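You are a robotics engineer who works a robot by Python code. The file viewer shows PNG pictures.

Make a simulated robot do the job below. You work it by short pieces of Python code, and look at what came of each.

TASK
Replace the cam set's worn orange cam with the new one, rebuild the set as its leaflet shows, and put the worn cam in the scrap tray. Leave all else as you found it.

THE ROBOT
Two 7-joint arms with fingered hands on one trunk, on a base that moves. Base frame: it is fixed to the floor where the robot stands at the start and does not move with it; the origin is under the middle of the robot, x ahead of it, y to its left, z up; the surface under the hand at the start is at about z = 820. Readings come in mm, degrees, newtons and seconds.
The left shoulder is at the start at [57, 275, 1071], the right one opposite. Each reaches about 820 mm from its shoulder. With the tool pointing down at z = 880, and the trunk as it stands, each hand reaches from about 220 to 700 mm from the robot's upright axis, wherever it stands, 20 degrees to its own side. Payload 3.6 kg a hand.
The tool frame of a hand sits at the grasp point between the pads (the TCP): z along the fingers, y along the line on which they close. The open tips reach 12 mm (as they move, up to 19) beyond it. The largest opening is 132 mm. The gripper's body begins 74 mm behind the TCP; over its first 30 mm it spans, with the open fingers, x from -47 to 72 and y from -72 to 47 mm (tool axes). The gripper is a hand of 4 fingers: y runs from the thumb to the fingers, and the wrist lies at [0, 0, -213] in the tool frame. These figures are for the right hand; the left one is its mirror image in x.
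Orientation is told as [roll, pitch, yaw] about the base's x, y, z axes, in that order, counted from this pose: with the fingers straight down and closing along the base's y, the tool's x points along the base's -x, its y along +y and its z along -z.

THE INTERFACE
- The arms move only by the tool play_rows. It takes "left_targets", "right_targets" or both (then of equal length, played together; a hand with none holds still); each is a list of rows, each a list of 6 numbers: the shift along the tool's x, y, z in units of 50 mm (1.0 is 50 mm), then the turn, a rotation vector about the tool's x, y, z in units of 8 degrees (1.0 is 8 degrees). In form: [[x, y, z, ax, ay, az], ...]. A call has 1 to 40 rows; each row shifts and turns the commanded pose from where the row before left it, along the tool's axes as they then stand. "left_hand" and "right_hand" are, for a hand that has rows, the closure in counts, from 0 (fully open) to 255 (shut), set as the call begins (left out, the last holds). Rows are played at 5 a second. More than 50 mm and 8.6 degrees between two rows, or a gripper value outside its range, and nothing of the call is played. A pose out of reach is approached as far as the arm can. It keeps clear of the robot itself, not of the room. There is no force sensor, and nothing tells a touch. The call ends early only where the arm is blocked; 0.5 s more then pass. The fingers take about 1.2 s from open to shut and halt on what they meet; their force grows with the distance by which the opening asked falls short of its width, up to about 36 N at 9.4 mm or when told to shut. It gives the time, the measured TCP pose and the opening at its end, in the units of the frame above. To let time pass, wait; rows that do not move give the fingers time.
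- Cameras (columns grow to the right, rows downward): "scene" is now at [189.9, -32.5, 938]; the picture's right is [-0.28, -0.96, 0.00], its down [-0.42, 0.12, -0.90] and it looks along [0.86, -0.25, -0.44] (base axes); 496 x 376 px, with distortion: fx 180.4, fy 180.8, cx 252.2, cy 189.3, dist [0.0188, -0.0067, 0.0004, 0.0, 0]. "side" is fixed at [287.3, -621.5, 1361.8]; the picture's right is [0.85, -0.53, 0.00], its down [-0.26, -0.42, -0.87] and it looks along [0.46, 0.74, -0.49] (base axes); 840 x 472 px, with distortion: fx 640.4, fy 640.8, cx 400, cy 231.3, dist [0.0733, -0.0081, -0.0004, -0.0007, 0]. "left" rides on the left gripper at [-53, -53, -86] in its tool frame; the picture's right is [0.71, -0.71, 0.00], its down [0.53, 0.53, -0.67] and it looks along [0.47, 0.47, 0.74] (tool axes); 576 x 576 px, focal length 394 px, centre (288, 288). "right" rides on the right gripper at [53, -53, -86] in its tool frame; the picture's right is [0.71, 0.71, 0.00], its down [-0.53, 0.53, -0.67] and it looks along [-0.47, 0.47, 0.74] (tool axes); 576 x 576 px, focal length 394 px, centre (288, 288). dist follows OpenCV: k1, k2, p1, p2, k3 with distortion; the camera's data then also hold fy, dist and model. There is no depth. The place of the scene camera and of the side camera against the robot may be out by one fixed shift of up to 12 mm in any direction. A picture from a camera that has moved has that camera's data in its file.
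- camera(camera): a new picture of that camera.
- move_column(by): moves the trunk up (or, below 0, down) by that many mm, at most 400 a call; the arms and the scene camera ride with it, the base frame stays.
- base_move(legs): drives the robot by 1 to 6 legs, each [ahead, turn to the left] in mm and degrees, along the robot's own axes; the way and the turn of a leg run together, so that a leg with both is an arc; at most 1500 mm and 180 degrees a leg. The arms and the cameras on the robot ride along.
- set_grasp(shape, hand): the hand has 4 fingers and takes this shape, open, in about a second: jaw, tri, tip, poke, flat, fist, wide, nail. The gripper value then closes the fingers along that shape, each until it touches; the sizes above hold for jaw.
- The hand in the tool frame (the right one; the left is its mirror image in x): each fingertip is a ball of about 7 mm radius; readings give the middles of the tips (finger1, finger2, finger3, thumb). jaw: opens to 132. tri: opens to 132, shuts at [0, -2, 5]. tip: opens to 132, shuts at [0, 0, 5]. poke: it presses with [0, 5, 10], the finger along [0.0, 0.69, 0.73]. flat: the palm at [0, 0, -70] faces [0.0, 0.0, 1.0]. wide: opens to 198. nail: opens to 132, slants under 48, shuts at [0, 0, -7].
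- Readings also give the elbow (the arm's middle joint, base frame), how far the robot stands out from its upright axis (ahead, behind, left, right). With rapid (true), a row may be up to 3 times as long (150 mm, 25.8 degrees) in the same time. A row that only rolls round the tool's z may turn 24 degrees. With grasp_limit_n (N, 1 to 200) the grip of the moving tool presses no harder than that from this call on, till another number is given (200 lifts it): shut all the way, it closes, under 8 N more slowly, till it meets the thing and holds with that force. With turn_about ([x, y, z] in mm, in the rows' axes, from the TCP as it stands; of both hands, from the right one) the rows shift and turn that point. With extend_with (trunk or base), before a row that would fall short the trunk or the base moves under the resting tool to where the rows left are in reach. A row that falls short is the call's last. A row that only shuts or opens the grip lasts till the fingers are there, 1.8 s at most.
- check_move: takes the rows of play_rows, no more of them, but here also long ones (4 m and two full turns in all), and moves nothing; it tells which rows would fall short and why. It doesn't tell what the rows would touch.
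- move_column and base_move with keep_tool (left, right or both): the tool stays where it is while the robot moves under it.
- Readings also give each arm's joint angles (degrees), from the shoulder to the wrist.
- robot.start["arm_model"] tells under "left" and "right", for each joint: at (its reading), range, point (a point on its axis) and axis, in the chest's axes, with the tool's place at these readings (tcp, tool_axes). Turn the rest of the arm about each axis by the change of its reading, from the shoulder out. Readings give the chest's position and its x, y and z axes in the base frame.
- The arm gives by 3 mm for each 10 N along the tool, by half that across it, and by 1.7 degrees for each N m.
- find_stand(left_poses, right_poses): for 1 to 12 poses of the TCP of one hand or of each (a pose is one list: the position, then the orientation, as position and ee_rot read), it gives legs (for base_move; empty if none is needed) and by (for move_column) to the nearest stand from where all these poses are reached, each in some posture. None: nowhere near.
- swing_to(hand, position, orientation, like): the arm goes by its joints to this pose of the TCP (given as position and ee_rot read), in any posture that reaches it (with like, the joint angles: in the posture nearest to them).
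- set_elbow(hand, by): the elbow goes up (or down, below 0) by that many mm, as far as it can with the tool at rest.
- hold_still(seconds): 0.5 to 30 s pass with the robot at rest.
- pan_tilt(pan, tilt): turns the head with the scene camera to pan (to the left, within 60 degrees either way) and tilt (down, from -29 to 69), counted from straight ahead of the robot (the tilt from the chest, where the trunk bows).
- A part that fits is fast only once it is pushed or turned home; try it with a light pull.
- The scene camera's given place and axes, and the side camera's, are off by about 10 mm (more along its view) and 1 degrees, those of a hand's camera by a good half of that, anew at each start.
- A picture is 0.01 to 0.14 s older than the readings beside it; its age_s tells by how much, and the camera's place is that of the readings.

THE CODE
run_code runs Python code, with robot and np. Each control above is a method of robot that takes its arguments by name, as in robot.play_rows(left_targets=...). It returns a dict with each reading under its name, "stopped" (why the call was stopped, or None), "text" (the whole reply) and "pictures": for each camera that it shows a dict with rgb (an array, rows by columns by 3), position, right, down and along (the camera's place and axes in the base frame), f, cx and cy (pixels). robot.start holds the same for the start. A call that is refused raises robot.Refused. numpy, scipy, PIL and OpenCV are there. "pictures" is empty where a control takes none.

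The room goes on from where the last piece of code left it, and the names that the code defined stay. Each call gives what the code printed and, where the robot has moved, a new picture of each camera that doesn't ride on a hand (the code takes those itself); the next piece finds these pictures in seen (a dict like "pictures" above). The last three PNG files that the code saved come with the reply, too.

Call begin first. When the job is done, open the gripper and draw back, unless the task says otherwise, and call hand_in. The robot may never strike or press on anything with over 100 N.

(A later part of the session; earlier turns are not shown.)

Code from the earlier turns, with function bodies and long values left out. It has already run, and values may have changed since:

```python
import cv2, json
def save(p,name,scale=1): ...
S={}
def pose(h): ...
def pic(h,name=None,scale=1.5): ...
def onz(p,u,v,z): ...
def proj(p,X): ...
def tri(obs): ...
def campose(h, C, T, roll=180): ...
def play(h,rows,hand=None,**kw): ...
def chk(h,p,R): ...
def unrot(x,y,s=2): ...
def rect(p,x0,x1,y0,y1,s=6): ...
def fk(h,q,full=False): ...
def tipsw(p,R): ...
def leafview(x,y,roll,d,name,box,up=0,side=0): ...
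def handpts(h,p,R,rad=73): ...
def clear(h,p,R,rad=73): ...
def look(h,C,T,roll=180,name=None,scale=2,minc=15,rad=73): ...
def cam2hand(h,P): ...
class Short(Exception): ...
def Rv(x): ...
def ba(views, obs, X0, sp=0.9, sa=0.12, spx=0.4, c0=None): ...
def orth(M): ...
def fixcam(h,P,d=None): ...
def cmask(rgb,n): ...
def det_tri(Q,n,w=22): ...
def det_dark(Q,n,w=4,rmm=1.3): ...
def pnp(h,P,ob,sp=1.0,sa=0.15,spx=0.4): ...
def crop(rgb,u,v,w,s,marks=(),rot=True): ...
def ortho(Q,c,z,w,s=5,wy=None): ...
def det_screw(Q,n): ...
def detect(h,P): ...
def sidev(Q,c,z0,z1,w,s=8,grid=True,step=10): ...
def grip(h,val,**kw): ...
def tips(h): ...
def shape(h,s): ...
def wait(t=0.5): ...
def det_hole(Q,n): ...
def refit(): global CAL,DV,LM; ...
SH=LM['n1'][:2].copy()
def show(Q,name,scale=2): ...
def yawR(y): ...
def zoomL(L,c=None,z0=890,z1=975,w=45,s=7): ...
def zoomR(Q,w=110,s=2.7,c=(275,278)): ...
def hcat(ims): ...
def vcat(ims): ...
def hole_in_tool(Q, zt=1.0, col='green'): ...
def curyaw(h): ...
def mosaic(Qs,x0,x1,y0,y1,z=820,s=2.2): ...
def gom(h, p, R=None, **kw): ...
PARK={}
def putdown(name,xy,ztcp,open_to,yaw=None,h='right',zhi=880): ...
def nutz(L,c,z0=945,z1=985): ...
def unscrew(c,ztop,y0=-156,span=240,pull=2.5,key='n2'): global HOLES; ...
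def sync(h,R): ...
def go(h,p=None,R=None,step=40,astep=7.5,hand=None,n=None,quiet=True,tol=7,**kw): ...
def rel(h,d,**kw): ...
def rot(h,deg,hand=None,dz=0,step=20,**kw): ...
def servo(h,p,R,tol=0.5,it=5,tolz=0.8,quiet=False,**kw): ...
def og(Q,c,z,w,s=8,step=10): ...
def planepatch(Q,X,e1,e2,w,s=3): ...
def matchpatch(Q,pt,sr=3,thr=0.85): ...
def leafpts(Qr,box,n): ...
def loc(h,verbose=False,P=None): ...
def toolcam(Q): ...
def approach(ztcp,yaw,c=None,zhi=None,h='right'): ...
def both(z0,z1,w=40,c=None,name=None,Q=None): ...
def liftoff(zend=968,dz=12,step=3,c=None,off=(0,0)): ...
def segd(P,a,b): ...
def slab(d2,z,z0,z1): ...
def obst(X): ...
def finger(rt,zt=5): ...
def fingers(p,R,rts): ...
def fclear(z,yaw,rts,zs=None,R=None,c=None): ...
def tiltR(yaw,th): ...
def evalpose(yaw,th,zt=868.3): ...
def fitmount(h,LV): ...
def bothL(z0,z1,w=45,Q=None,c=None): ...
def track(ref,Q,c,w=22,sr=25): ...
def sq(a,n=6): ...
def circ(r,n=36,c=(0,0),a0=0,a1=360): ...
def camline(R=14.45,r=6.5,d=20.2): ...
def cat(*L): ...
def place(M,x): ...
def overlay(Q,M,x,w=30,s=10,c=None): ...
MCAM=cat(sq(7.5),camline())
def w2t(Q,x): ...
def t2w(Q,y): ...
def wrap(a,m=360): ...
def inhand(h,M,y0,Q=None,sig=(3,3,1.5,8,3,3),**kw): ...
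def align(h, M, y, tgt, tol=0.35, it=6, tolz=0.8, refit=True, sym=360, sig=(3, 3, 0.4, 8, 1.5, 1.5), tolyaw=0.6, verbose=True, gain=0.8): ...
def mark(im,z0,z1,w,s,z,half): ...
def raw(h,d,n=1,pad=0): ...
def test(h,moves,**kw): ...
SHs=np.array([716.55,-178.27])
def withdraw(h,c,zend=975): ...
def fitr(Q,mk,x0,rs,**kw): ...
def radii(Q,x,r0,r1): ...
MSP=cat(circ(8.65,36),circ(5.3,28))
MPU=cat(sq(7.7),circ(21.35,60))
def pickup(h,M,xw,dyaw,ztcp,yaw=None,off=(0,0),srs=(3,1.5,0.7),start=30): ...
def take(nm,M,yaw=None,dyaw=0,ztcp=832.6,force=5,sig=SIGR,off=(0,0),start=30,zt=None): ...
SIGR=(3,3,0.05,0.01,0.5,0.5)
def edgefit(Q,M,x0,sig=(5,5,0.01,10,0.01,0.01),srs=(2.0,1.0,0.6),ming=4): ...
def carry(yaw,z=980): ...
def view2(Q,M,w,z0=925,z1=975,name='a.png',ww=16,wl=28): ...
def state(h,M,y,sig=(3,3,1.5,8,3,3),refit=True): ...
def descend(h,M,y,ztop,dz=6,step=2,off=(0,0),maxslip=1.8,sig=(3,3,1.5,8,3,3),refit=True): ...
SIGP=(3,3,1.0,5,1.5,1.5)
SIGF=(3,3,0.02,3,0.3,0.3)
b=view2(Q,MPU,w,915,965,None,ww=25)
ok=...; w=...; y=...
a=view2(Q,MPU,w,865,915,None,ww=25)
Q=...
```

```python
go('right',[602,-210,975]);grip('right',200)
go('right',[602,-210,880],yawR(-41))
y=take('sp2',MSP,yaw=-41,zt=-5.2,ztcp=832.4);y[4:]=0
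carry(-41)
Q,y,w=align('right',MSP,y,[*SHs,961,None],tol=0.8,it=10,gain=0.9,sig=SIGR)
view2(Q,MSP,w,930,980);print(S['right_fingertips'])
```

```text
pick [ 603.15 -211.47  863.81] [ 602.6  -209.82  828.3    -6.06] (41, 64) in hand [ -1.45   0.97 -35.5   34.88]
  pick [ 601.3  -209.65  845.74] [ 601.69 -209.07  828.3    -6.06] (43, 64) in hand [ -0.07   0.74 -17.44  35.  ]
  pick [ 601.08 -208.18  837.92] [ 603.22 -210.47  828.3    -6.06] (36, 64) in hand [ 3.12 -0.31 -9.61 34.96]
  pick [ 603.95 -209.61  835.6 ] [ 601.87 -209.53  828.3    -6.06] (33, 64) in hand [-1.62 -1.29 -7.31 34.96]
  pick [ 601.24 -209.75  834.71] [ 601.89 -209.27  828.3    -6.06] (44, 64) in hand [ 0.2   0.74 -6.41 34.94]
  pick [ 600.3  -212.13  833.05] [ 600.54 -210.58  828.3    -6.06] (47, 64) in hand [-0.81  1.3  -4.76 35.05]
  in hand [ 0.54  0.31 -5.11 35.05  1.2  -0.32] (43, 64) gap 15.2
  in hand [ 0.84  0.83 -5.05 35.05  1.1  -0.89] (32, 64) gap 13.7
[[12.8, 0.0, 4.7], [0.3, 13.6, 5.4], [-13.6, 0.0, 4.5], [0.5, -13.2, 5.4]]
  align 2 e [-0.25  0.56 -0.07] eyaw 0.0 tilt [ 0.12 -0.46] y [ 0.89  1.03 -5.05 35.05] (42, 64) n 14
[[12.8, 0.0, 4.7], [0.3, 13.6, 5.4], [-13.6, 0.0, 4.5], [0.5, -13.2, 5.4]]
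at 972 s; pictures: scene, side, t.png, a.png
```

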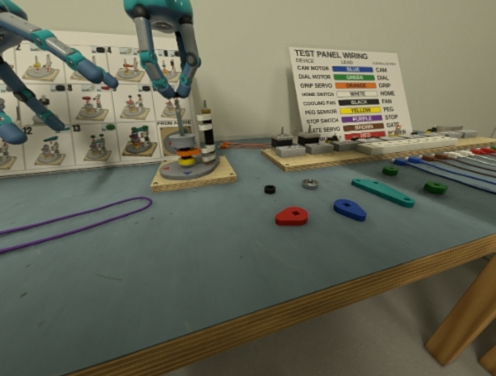

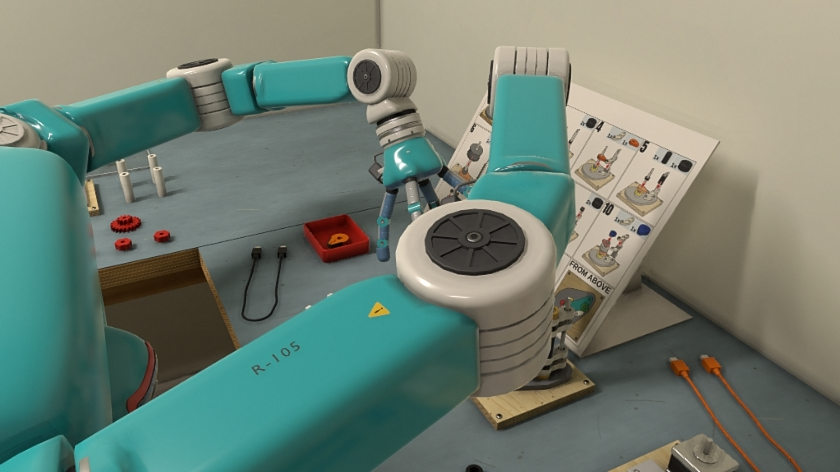

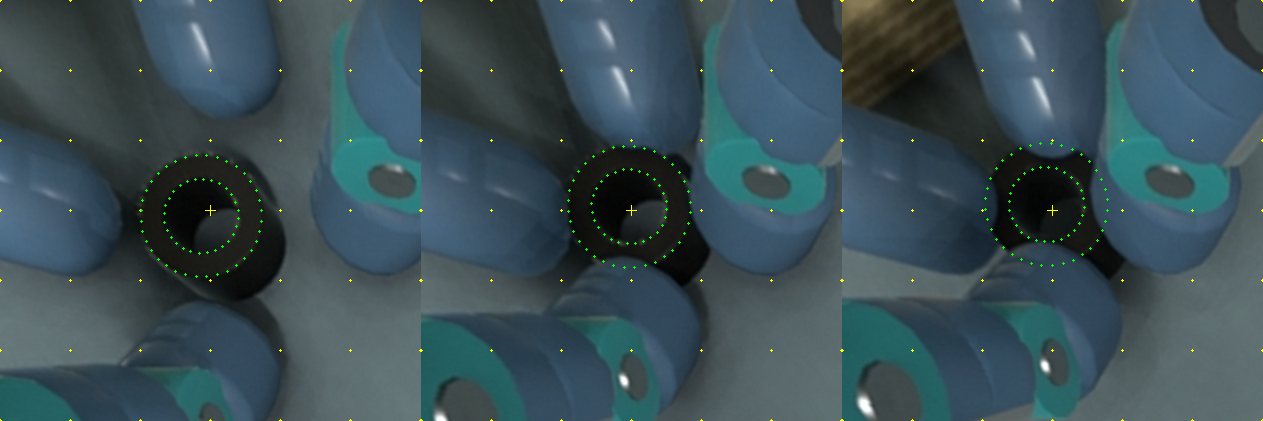

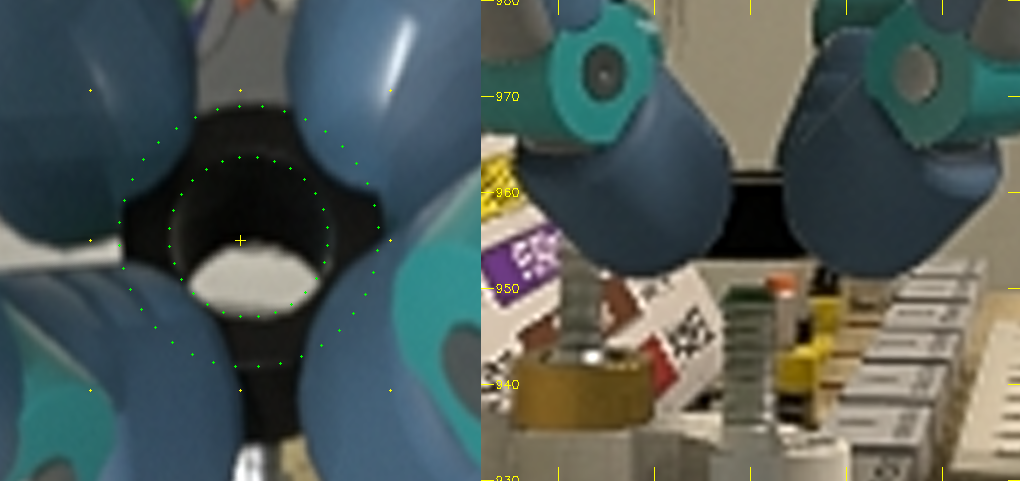

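```python
y[2]=-4.65;y,T=inhand('right',MSP,y,sig=SIGR)
def feed(M,y,seat,thick=8,yaw=None,sym=360,sig=SIGR,sig2=SIGR,refit=False,open_to=200,ww=16,above=1.2):
    ok,Q,y,w=descend('right',M,y,936+thick,dz=6 if yaw is not None else 9,sig=sig,refit=refit)
    ims=[view2(Q,M,w,920,965,None,ww=ww)]
    if ok:
        Q,y,w=align('right',M,y,[*SHs,935.5+thick,yaw],tol=0.38,it=14,gain=0.9,tolz=1.0,refit=refit,sig=sig,sym=sym,tolyaw=1.0)
        z0=w[2];rel('right',[0,0,-6],step=1.2);Q,y,w=state('right',M,y,sig2,refit)
        if w[2]-thick>931.8:
            rel('right',[0,0,-2],step=1);Q,y,w=state('right',M,y,sig2,refit)
        ok=w[2]-thick<931.8
        ims=[view2(Q,M,w,915,960,None,ww=ww)]
    if ok and w[2]>seat+15: ok,Q,y,w=descend('right',M,y,max(925,seat+6),dz=6,sig=sig2,refit=refit)
    if ok: ok,Q,y,w=descend('right',M,y,seat+6,dz=12,step=2.5,sig=sig2,refit=refit)
    if ok: ok,Q,y,w=descend('right',M,y,seat+above,dz=4,step=1.5,sig=sig2,refit=refit)
    if ok:
        grip('right',open_to);wait(0.5);Q=withdraw('right',SH,975)
        L=loc('left');ims.append(hcat([og(Q,SHs,seat,30,8),sidev(L,SHs,int(seat)-45,int(seat)+15,30,8)]))
    else: ims.append(view2(Q,M,w,int(w[2])-30,int(w[2])+20,None,ww=ww))
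    save(vcat(ims),'a.png');return ok,Q,y,w
ok,Q,y,w=feed(MSP,y,902.7);print(ok)
```

```text
in hand [ 0.64  0.74 -4.65 35.05  0.52 -0.35] (44, 64) gap 13.7
  part [-0.23  0.34] top 950.4 yaw -6.0 tilt [ 0.18 -0.78] | hand z 955.1 y [ 0.64  0.74 -4.65 35.05] (44, 64) n 13 gap 12.9
  part [-0.91  0.22] top 944.1 yaw -5.9 tilt [ 0.2  -0.71] | hand z 948.8 y [ 0.64  0.74 -4.65 35.05] (44, 64) n 14 gap 13.9
  align 1 e [-0.05  0.37 -0.68] eyaw 0.0 tilt [ 0.25 -0.76] y [ 0.64  0.74 -4.65 35.05] (44, 64) n 14
  part [0.81 0.34] top 939.6 yaw -5.9 tilt [ 0.25 -0.63] | hand z 944.2 y [ 0.64  0.74 -4.65 35.05] (44, 64) n 14 gap 14.0
  part [0.04 0.48] top 931.7 yaw -6.0 tilt [ 0.2  -0.77] | hand z 936.3 y [ 0.64  0.74 -4.65 35.05] (44, 64) n 14 gap 14.4
  part [-0.04 -0.89] top 926.8 yaw -5.9 tilt [ 0.24 -0.7 ] | hand z 931.4 y [ 0.64  0.74 -4.65 35.05] (44, 64) n 13 gap 14.7
  part [0.3  0.09] top 924.5 yaw -6.0 tilt [ 0.18 -0.72] | hand z 929.2 y [ 0.64  0.74 -4.65 35.05] (44, 64) n 12 gap 14.7
  part [-0.02 -0.7 ] top 912.6 yaw -5.9 tilt [ 0.23 -0.71] | hand z 917.2 y [ 0.64  0.74 -4.65 35.05] (44, 64) n 9 gap 15.0
  part [ 0.18 -0.13] top 908.8 yaw -5.9 tilt [ 0.27 -0.71] | hand z 913.5 y [ 0.64  0.74 -4.65 35.05] (44, 64) n 9 gap 14.7
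  part [-0.03 -0.24] top 905.0 yaw -5.9 tilt [ 0.2  -0.63] | hand z 909.7 y [ 0.64  0.74 -4.65 35.05] (44, 64) n 9 gap 14.7
  part [0.05 0.03] top 904.3 yaw -6.0 tilt [ 0.2  -0.69] | hand z 908.9 y [ 0.64  0.74 -4.65 35.05] (44, 64) n 9 gap 15.1
True
at 990 s; pictures: scene, side, a.png
```

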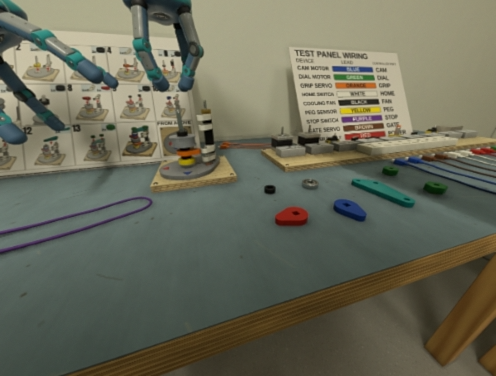

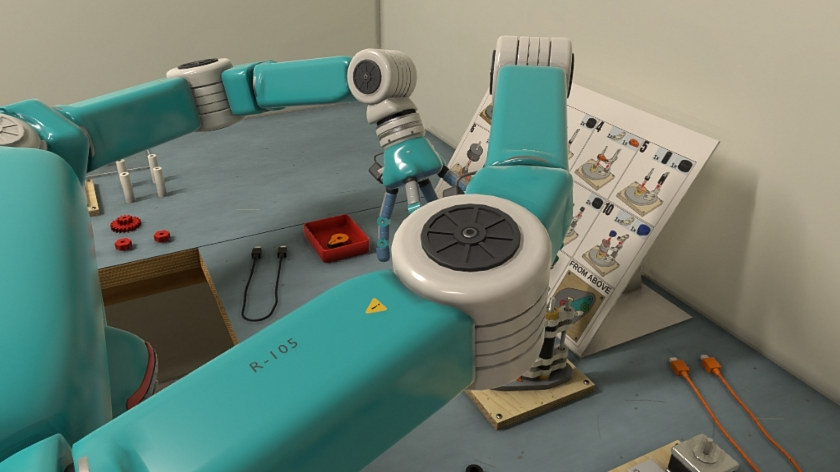

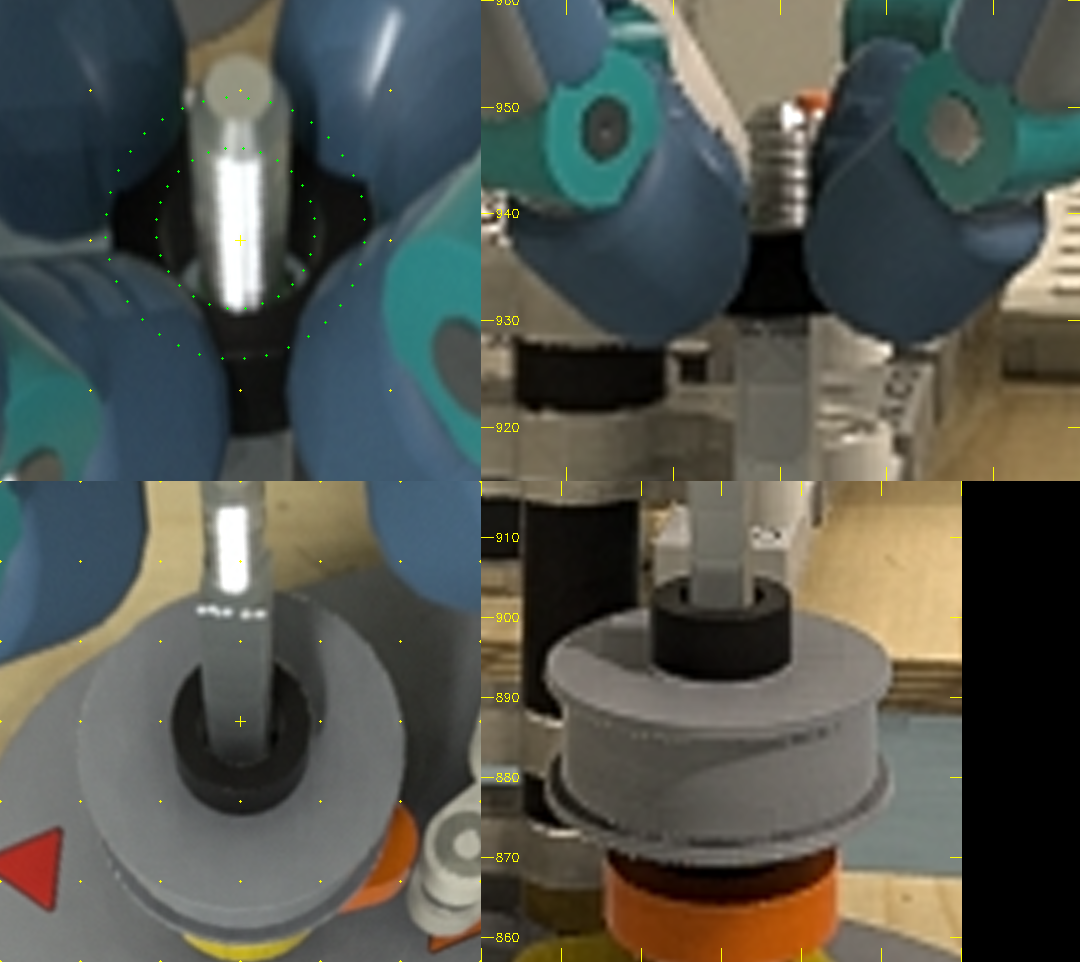

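```python
SIGC=(3,3,1.0,6,2,2)
for nm,th in(('red',86),('blue',177)):
    x=edgefit(PARK[nm]['Q2'],MCAM,[*PARK[nm]['p'][:2],828.5,th,0,0],srs=(4,2,0.8));print(nm,x,edgefit.q);PARK[nm]['x']=x
go('right',[540,-270,975]);grip('right',174)
go('right',[*PARK['red']['x'][:2],885],yawR(-43))
y=take('red',MCAM,dyaw=-129,ztcp=832.4,sig=SIGC)
carry(-45)
Q,y,w=align('right',MCAM,y,[*SHs,961,84],tol=0.5,it=10,gain=0.9,sig=(3,3,0.4,4,1,1),tolyaw=1.0)
view2(Q,MCAM,w,930,980,ww=28);print(S['right_fingertips'])
```

```text
red [ 519.39 -280.28  828.5    87.69    0.      0.  ] (59, 88)
blue [ 508.77 -349.67  828.5   177.03    0.     -0.  ] (56, 88)
  pick [ 517.92 -279.87  862.03] [ 517.99 -280.95  828.5    87.8 ] (62, 88) in hand [  0.79  -0.69 -33.53 129.18]
  pick [ 519.13 -281.06  845.25] [ 519.41 -281.5   828.5    87.77] (63, 88) in hand [  0.54  -0.14 -16.75 129.19]
  pick [ 517.8  -281.93  835.63] [ 519.25 -280.22  828.5    88.6 ] (70, 88) in hand [ -0.02   2.25  -7.13 129.87]
  pick [ 516.69 -277.45  834.32] [ 518.01 -279.59  828.5    87.88] (63, 88) in hand [  2.41  -0.76  -5.81 128.31]
  pick [ 519.13 -277.8   835.11] [ 520.15 -279.37  828.5    88.47] (65, 88) in hand [  1.77  -0.5   -6.62 129.65]
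  pick [ 519.66 -278.61  836.13] [ 520.17 -279.94  828.5    88.82] (65, 88) in hand [  1.25  -0.65  -7.63 129.46]
  pick [ 520.25 -279.59  833.1 ] [ 518.35 -280.67  828.5    88.4 ] (66, 88) in hand [ -0.74  -2.04  -4.61 129.1 ]
  in hand [ -0.12  -1.2   -5.89 128.93  -0.69  -0.45] (58, 88) gap 25.5
  in hand [  0.13  -0.86  -5.98 129.51  -0.9   -1.81] (67, 88) gap 25.5
[[21.0, 0.2, 6.2], [0.3, 20.7, 6.0], [-17.5, 0.1, 4.9], [0.1, -20.2, 5.0]]
  align 8 e [0.25 0.1  0.28] eyaw 0.1 tilt [-0.88 -1.07] y [  0.42  -0.25  -6.53 129.72] (62, 88) n 15
[[20.9, -0.4, 5.6], [0.2, 19.7, 5.3], [-17.5, 0.1, 4.9], [-0.2, -20.3, 4.6]]
at 1010 s; pictures: scene, side, t.png, a.png
```

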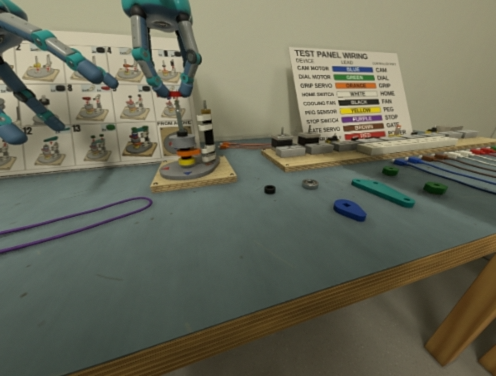

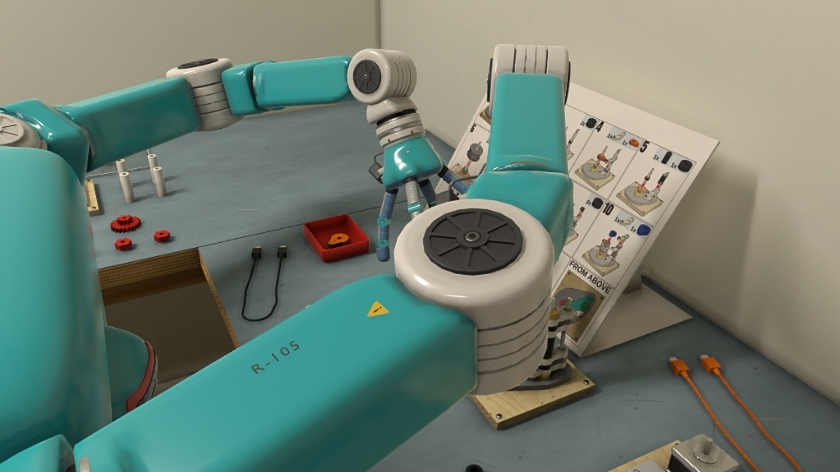

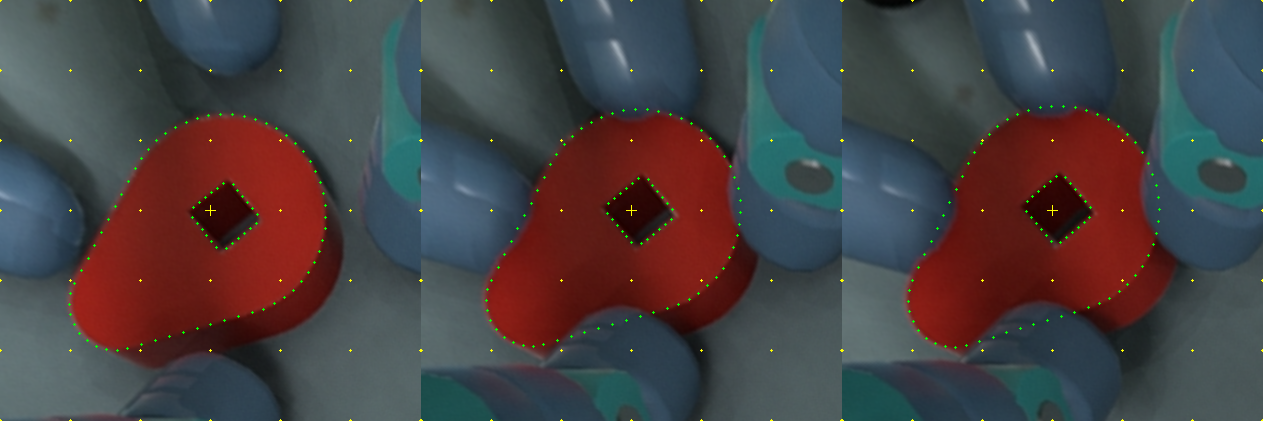

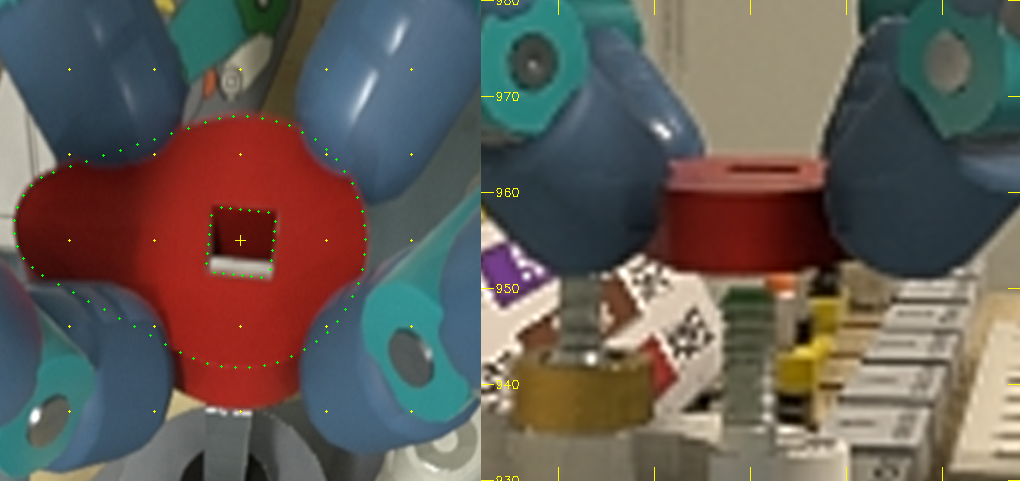

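```python
def slit(L,w,half=3.75):
    s=10;z0,z1=w[2]-3.5,w[2]+3.5;im=sidev(L,w[:2],z0,z1,8,s,grid=False).astype(np.float32).mean(2)
    k=np.zeros((21,81),np.float32);k[:5,8:73]=1/(10*65);k[16:,8:73]=1/(10*65);k[8:13,3:78]=-1/(5*75)
    k[8:13,:3]=0.3/(15);k[8:13,78:]=0.3/15;k[8:13,3:78]-=0.6/(5*75)
    r=cv2.filter2D(np.log(im+10),-1,k)[10:-10,40:-40];iy,ix=np.unravel_index(r.argmax(),r.shape)
    d=np.r_[w[:2]-L['position'][:2],0];d/=np.linalg.norm(d);rt=np.cross(d,[0,0,1.])
    X=np.r_[w[:2],z1-(iy+10)/s]+rt*((ix+40)/s-8);return X,float(r.max())
def fixz(M,y):
    Q=loc('right');y=edgefit(toolcam(Q),M,y,sig=(3,3,0.02,4,0.3,0.3));w=t2w(Q,y);L=loc('left');X,sc=slit(L,w)
    X3,res=tri([(Q,*proj(Q,w[:3])[0]),(L,*proj(L,X)[0])]);print('  own',w[:3],'side',X,round(sc,2),'both',X3,res)
    y2=y.copy();y2[:3]=w2t(Q,np.r_[X3,0])[:3];y2[4:]=0
    return y2
y[4:]=0;y=fixz(MCAM,y);print(y)
SIGF=(3,3,0.02,3,0.3,0.3)
Q,y,w=align('right',MCAM,y,[*SHs,961,84],tol=0.5,it=10,gain=0.9,sig=SIGF,tolyaw=1.0)
y=fixz(MCAM,y);print(y)
view2(Q,MCAM,w,930,980,ww=28);
```

```text
own [ 716.38 -178.43  960.72] side [ 715.08 -178.48  962.42] 1.15 both [ 715.04 -178.34  962.4 ] [0.04, 0.04]
[ -0.47  -1.12  -4.84 130.81   0.     0.  ]
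  align 3 e [ 0.39 -0.05 -0.43] eyaw -0.2 tilt [-0.39  0.43] y [ -0.59  -1.13  -4.85 130.12] (56, 88) n 15
  own [ 716.17 -178.34  961.44] side [ 715.97 -178.35  961.34] 0.82 both [ 716.05 -178.34  961.41] [0.11, 0.11]
[ -0.58  -1.29  -4.88 129.96   0.     0.  ]
at 1012 s; pictures: scene, side, a.png
```

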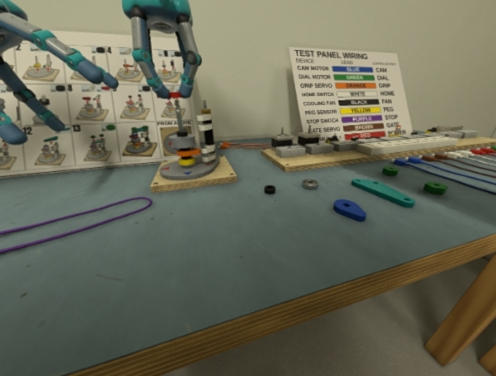

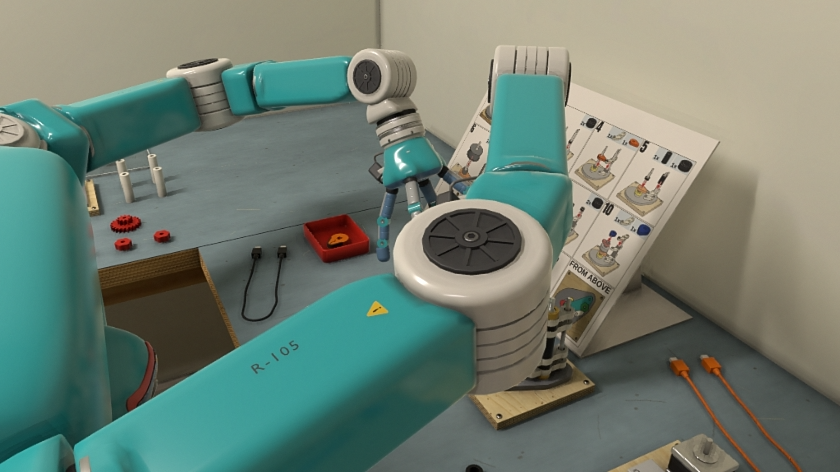

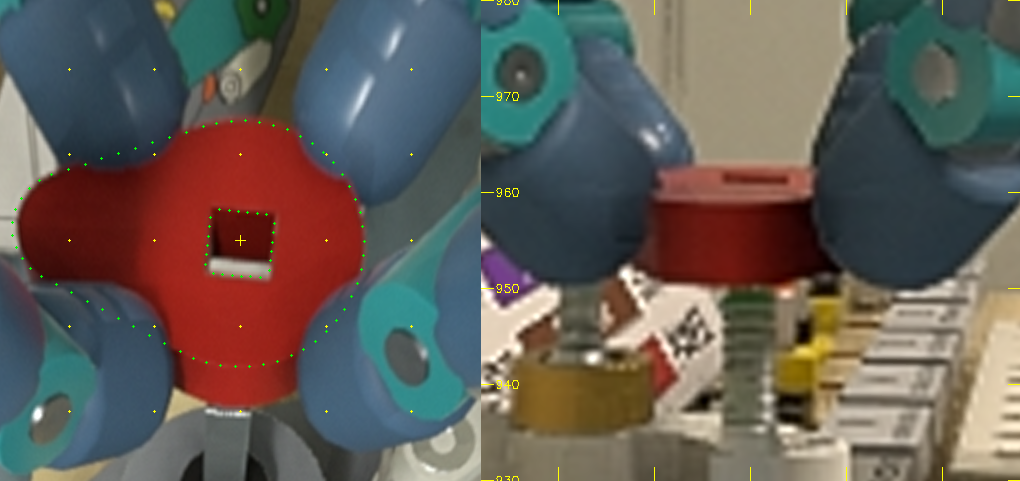

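```python
import inspect
print(y, pose('right'))
```

```text
[ -0.58  -1.29  -4.88 129.96   0.     0.  ] (array([ 718.3, -178.1,  966.1]), array([[-0.7 ,  0.72,  0.  ],
       [ 0.72,  0.7 ,  0.  ],
       [ 0.  ,  0.  , -1.  ]]))
at 1012 s; pictures: none, as the robot has not moved
```

```python
ok,Q,y,w=feed(MCAM,y,910.3,yaw=84,sig=SIGF,sig2=SIGF,refit=True,open_to=180,ww=28,above=0.8)
print(ok)
```

```text
part [0.65 1.08] top 955.4 yaw 84.7 tilt [-0.16  0.11] | hand z 960.3 y [ -0.52  -1.13  -4.89 130.63] (54, 88) n 15 gap 25.1
  part [ 0.94 -0.56] top 949.1 yaw 84.0 tilt [-0.23  0.46] | hand z 954.0 y [ -0.82  -1.21  -4.89 129.91] (56, 88) n 15 gap 25.2
  part [0.79 0.02] top 944.2 yaw 84.0 tilt [-0.39  0.47] | hand z 949.1 y [ -0.64  -1.32  -4.89 129.94] (54, 88) n 14 gap 25.2
  align 1 e [ 0.22  0.03 -0.26] eyaw -0.2 tilt [-0.63  0.58] y [ -0.66  -1.1   -4.9  130.09] (56, 88) n 14
  part [ 0.07 -0.08] top 936.9 yaw 84.3 tilt [-0.75  0.62] | hand z 941.8 y [ -0.55  -0.86  -4.9  130.2 ] (54, 88) n 15 gap 25.2
  part [0.06 0.09] top 930.8 yaw 83.6 tilt [-0.84  0.73] | hand z 935.7 y [ -0.94  -0.61  -4.9  129.5 ] (56, 88) n 14 gap 25.1
  part [0.11 0.25] top 925.6 yaw 83.5 tilt [-0.95  1.09] | hand z 930.5 y [ -0.63  -1.14  -4.91 129.42] (56, 88) n 11 gap 25.2
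  part [0.08 0.2 ] top 925.0 yaw 83.7 tilt [-1.03  1.29] | hand z 929.9 y [ -0.53  -1.18  -4.91 129.61] (61, 88) n 11 gap 25.1
  part [0.16 0.39] top 915.9 yaw 83.1 tilt [-1.16  1.55] | hand z 920.8 y [ -0.49  -1.09  -4.91 128.97] (49, 88) n 10 gap 25.2
  part [0.23 0.35] top 912.5 yaw 83.1 tilt [-1.17  1.66] | hand z 917.4 y [ -0.41  -1.13  -4.91 129.05] (49, 88) n 9 gap 25.2
  part [-0.35  0.26] top 910.7 yaw 83.3 tilt [-1.26  1.71] | hand z 915.6 y [ -0.55  -0.98  -4.91 129.19] (57, 88) n 8 gap 25.2
True
at 1029 s; pictures: scene, side, a.png
```

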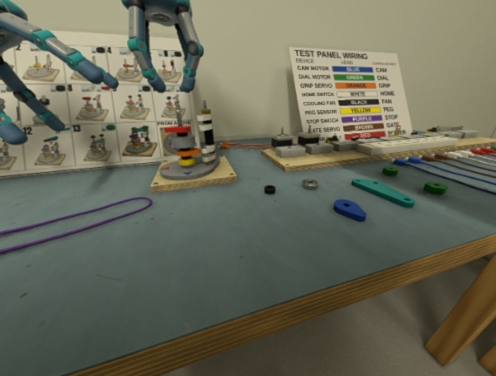

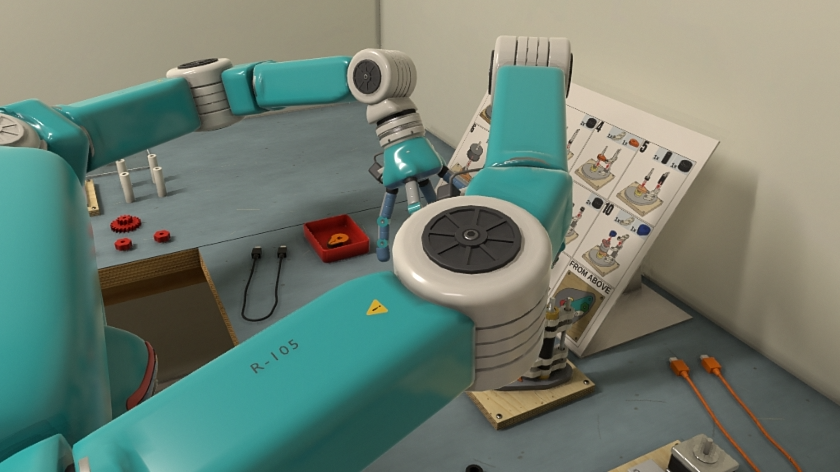

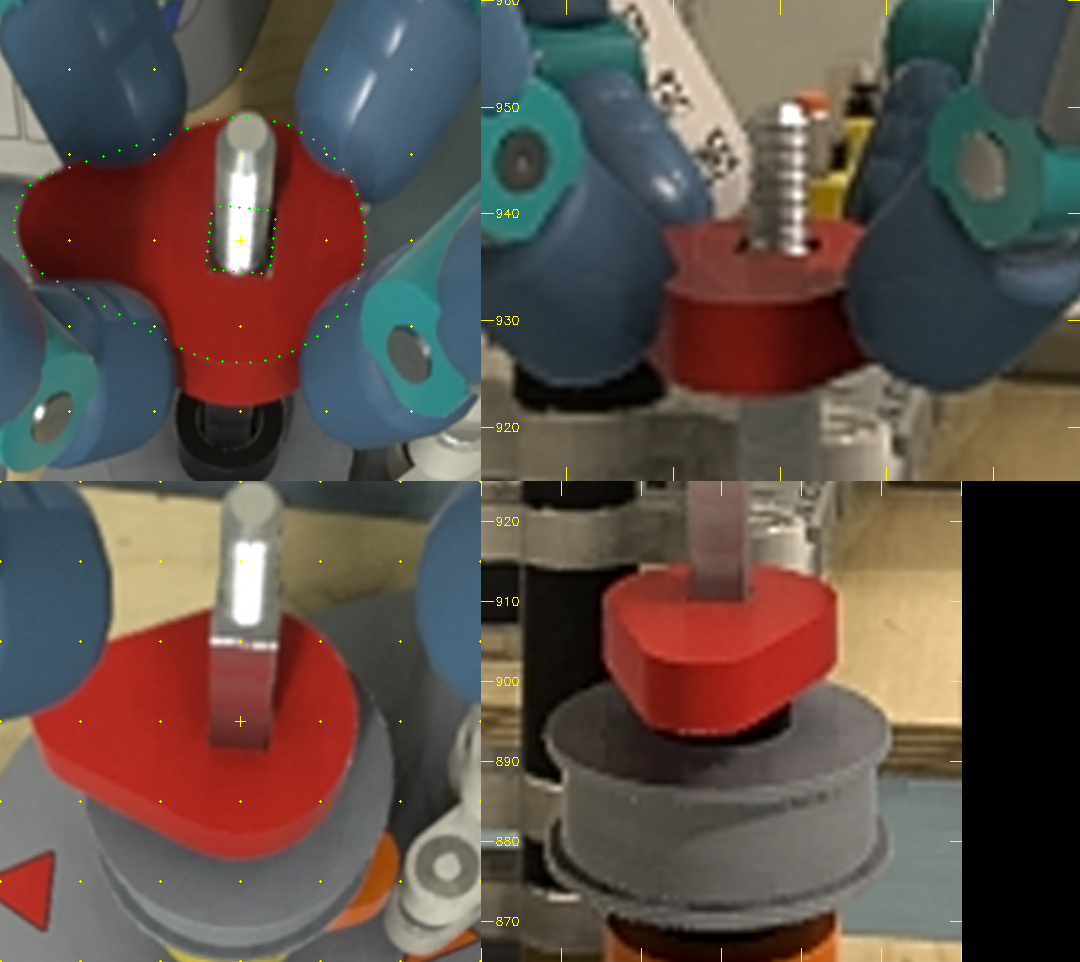

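```python
px,py=PARK['sp1']['x'][:2];print(PARK['sp1']['x'])
go('right',[px,py,975],step=25);grip('right',200);go('right',[px,py,880],yawR(-41),step=20)
y=take('sp1',MSP,yaw=-41,zt=-5.2,ztcp=832.4)
```

```text
[ 594.88 -285.54  828.3    -5.89    0.     -0.  ]
  pick [ 595.47 -282.3   862.34] [ 594.07 -285.01  828.3    -5.89] (49, 64) in hand [  0.59  -2.99 -34.04  35.13]
  pick [ 593.98 -284.92  846.5 ] [ 594.56 -286.13  828.3    -5.89] (42, 64) in hand [  1.25  -0.58 -18.19  35.22]
  pick [ 593.5  -284.8   835.94] [ 593.48 -285.74  828.3    -5.89] (45, 64) in hand [ 0.61 -0.74 -7.64 35.15]
  pick [ 592.98 -285.36  834.81] [ 593.8  -285.73  828.3    -5.89] (47, 64) in hand [ 0.88  0.25 -6.51 35.2 ]
  pick [ 592.95 -285.27  834.39] [ 593.86 -285.8   828.3    -5.89] (45, 64) in hand [ 1.05  0.19 -6.09 35.2 ]
  pick [ 592.72 -284.95  834.86] [ 593.78 -285.69  828.3    -5.89] (47, 64) in hand [ 1.3   0.13 -6.56 35.19]
  pick [ 593.31 -284.29  832.35] [ 592.79 -285.34  828.3    -5.89] (47, 64) in hand [ 0.31 -1.15 -4.04 35.17]
  in hand [ 0.87  0.85 -5.15 35.17  0.61 -0.35] (38, 64) gap 11.1
  in hand [ 1.56  0.99 -5.04 35.17  1.06 -0.52] (35, 64) gap 11.4
[[11.7, 0.5, 4.8], [-0.6, 14.2, 4.9], [-14.0, -0.5, 6.4], [0.2, -12.2, 6.3]]
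at 1040 s; pictures: scene, side, t.png
```

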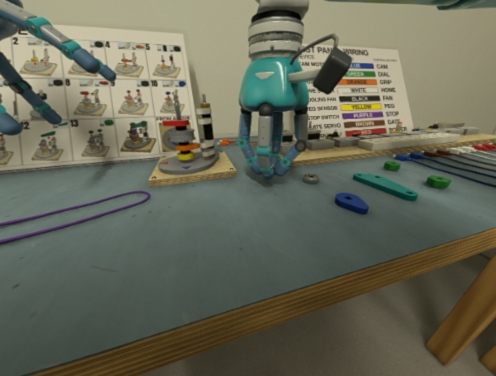

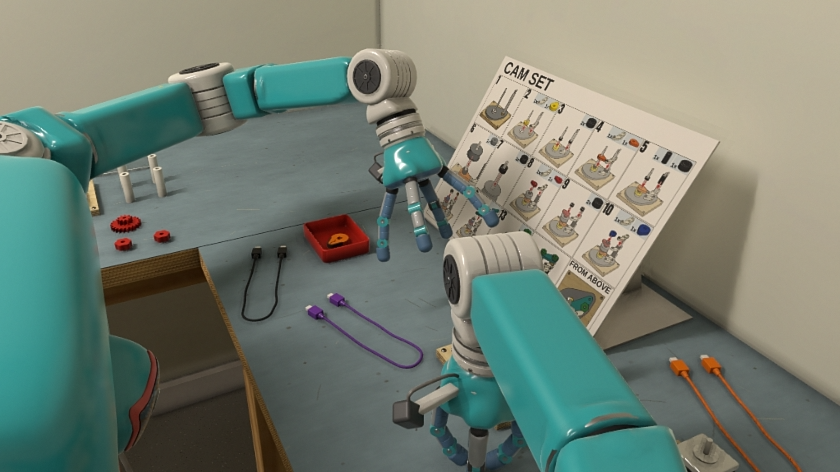

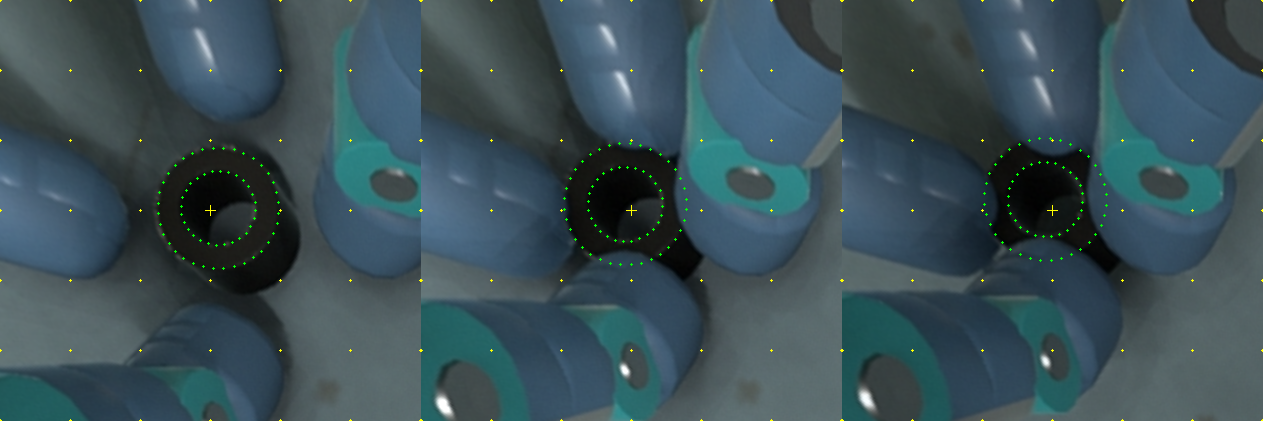

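```python
print(np.abs(np.array(MSP[0])).max(0) if isinstance(MSP,(tuple,list)) else MSP.keys() if isinstance(MSP,dict) else np.abs(MSP).max(0))
print(PARK.keys(), {k:list(v.keys()) for k,v in PARK.items()})
```

```text
[8.65 8.65]
dict_keys(['nut1', 'nut2', 'bridge', 'bearing', 'blue', 'sp1', 'red', 'sp2', 'pulley', 'sp3']) {'nut1': ['p', 'R', 'Q', 'gap', 'Q2'], 'nut2': ['p', 'R', 'Q', 'gap', 'Q2'], 'bridge': ['p', 'R', 'Q', 'gap', 'Q2'], 'bearing': ['p', 'R', 'Q', 'gap', 'Q2', 'x'], 'blue': ['p', 'R', 'Q', 'gap', 'Q2', 'x'], 'sp1': ['p', 'R', 'Q', 'gap', 'Q2', 'x'], 'red': ['p', 'R', 'Q', 'gap', 'Q2', 'x'], 'sp2': ['p', 'R', 'Q', 'gap', 'Q2', 'x'], 'pulley': ['p', 'R', 'Q', 'gap', 'Q2', 'x'], 'sp3': ['p', 'R', 'Q', 'gap', 'Q2', 'x']}
at 1040 s; pictures: none, as the robot has not moved
```

```python
print({k:v['gap'] for k,v in PARK.items()})
Q=fixcam('right',pic('right'));P=pic('scene')
u,v=proj(P,pose('right')[0])[0]
save(hcat([zoomR(Q,80,3.5),crop(P['rgb'],int(u),int(v),35,8),zoomR(PARK['sp1']['Q'],80,3.5)]),'a.png')
```

```text
{'nut1': 19.4, 'nut2': 20.5, 'bridge': 23.8, 'bearing': 19.4, 'blue': 26.1, 'sp1': 16.5, 'red': 25.7, 'sp2': 16.8, 'pulley': 33.3, 'sp3': 13.1}
at 1040 s; pictures: a.png
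```

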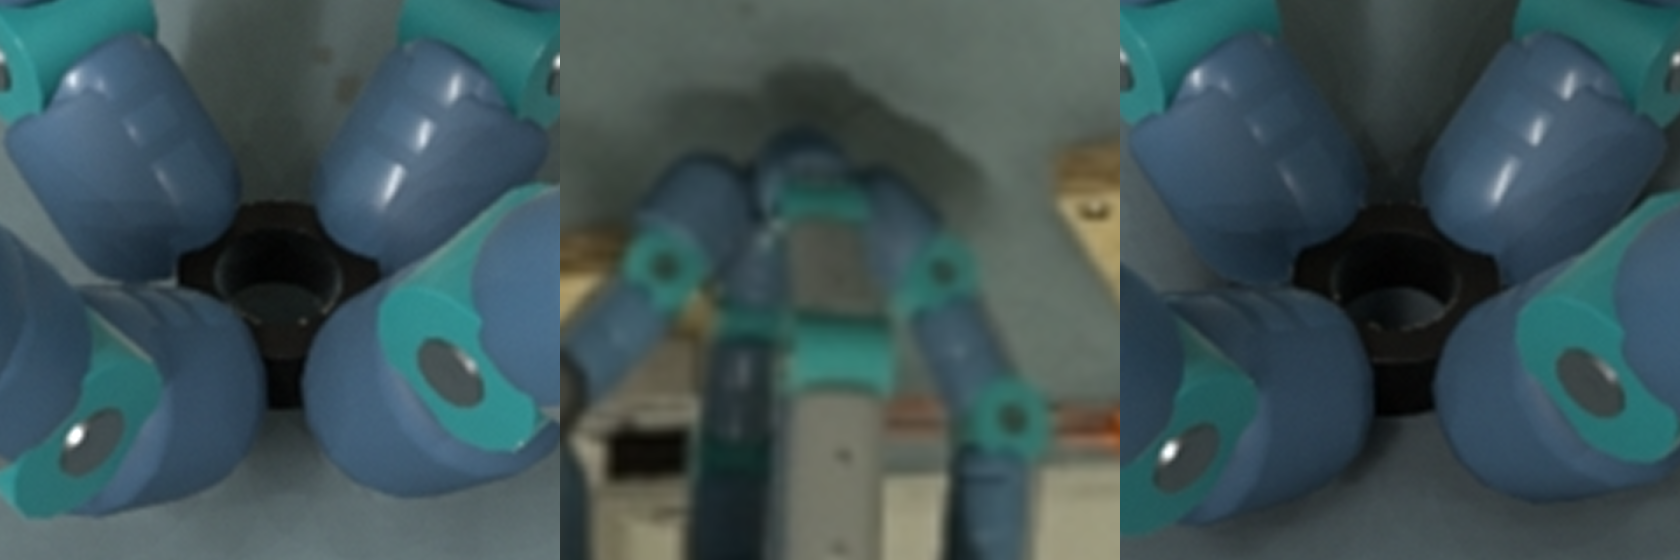

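```python
y[4:]=0;y[2]=-4.8
carry(-41)
Q,y,w=align('right',MSP,y,[*SHs,961,None],sig=SIGR)
print(S['right_finger_gap'])
im=view2(Q,MSP,w,935,980)
```

```text
align 1 e [ 0.11 -0.3   0.56] eyaw 0.0 tilt [ 0.11 -0.29] y [ 1.47  1.48 -4.8  35.17] (42, 64) n 14
12.2
at 1044 s; pictures: scene, side, a.png
```

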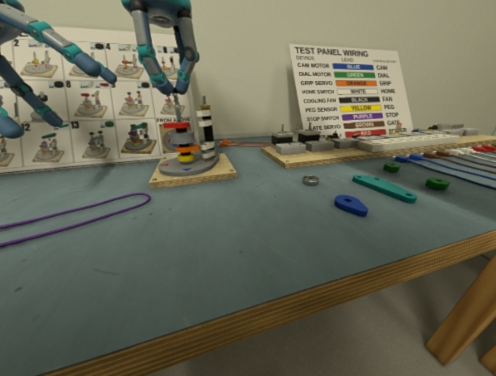

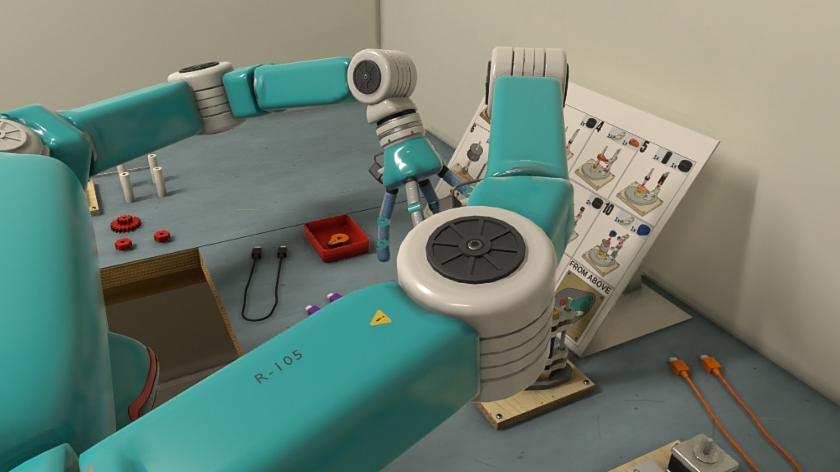

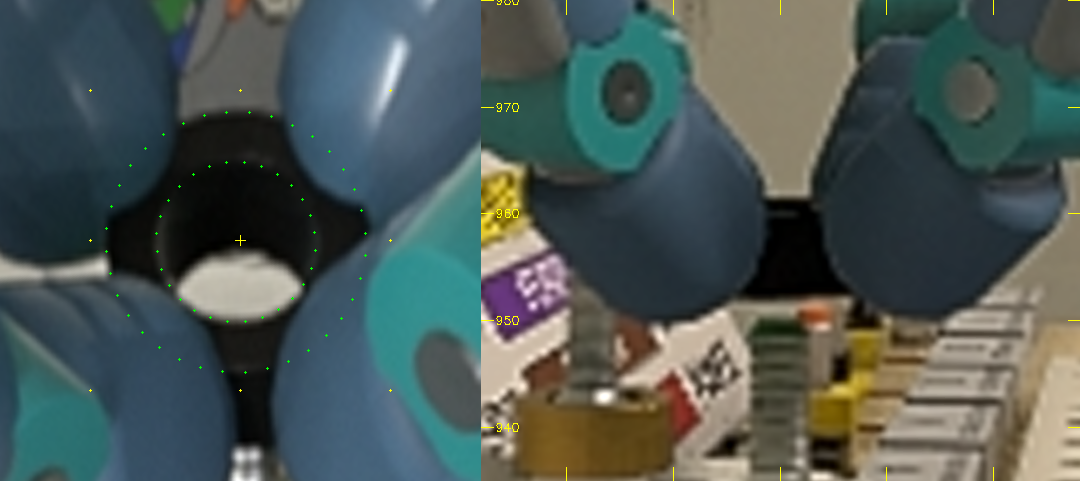

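```python
ok,Q,y,w=feed(MSP,y,918.2,above=2.2)
print(ok)
```

```text
part [0.   0.97] top 951.7 yaw -5.9 tilt [ 0.07 -0.14] | hand z 956.5 y [ 1.47  1.48 -4.8  35.17] (42, 64) n 14 gap 12.2
  part [0.35 0.7 ] top 943.0 yaw -5.9 tilt [ 0.05 -0.23] | hand z 947.8 y [ 1.47  1.48 -4.8  35.17] (42, 64) n 14 gap 12.2
  align 8 e [-0.09  0.22  0.57] eyaw 0.0 tilt [ 0.01 -0.17] y [ 1.47  1.48 -4.8  35.17] (42, 64) n 15
  part [ 0.28 -0.14] top 937.6 yaw -5.9 tilt [ 0.05 -0.18] | hand z 942.4 y [ 1.47  1.48 -4.8  35.17] (42, 64) n 14 gap 12.7
  part [-0.17 -0.12] top 931.1 yaw -5.9 tilt [ 0.07 -0.19] | hand z 935.9 y [ 1.47  1.48 -4.8  35.17] (42, 64) n 13 gap 12.7
  part [0.77 0.28] top 925.1 yaw -5.9 tilt [ 0.11 -0.23] | hand z 929.9 y [ 1.47  1.48 -4.8  35.17] (42, 64) n 12 gap 12.4
  part [-0.64  0.05] top 924.2 yaw -5.9 tilt [ 0.12 -0.29] | hand z 929.0 y [ 1.47  1.48 -4.8  35.17] (42, 64) n 12 gap 12.0
  part [0.12 0.14] top 921.6 yaw -5.9 tilt [ 0.14 -0.23] | hand z 926.4 y [ 1.47  1.48 -4.8  35.17] (42, 64) n 11 gap 12.0
  part [-0.15 -0.29] top 919.9 yaw -5.9 tilt [ 0.12 -0.26] | hand z 924.7 y [ 1.47  1.48 -4.8  35.17] (42, 64) n 11 gap 12.6
True
at 1063 s; pictures: scene, side, a.png
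```

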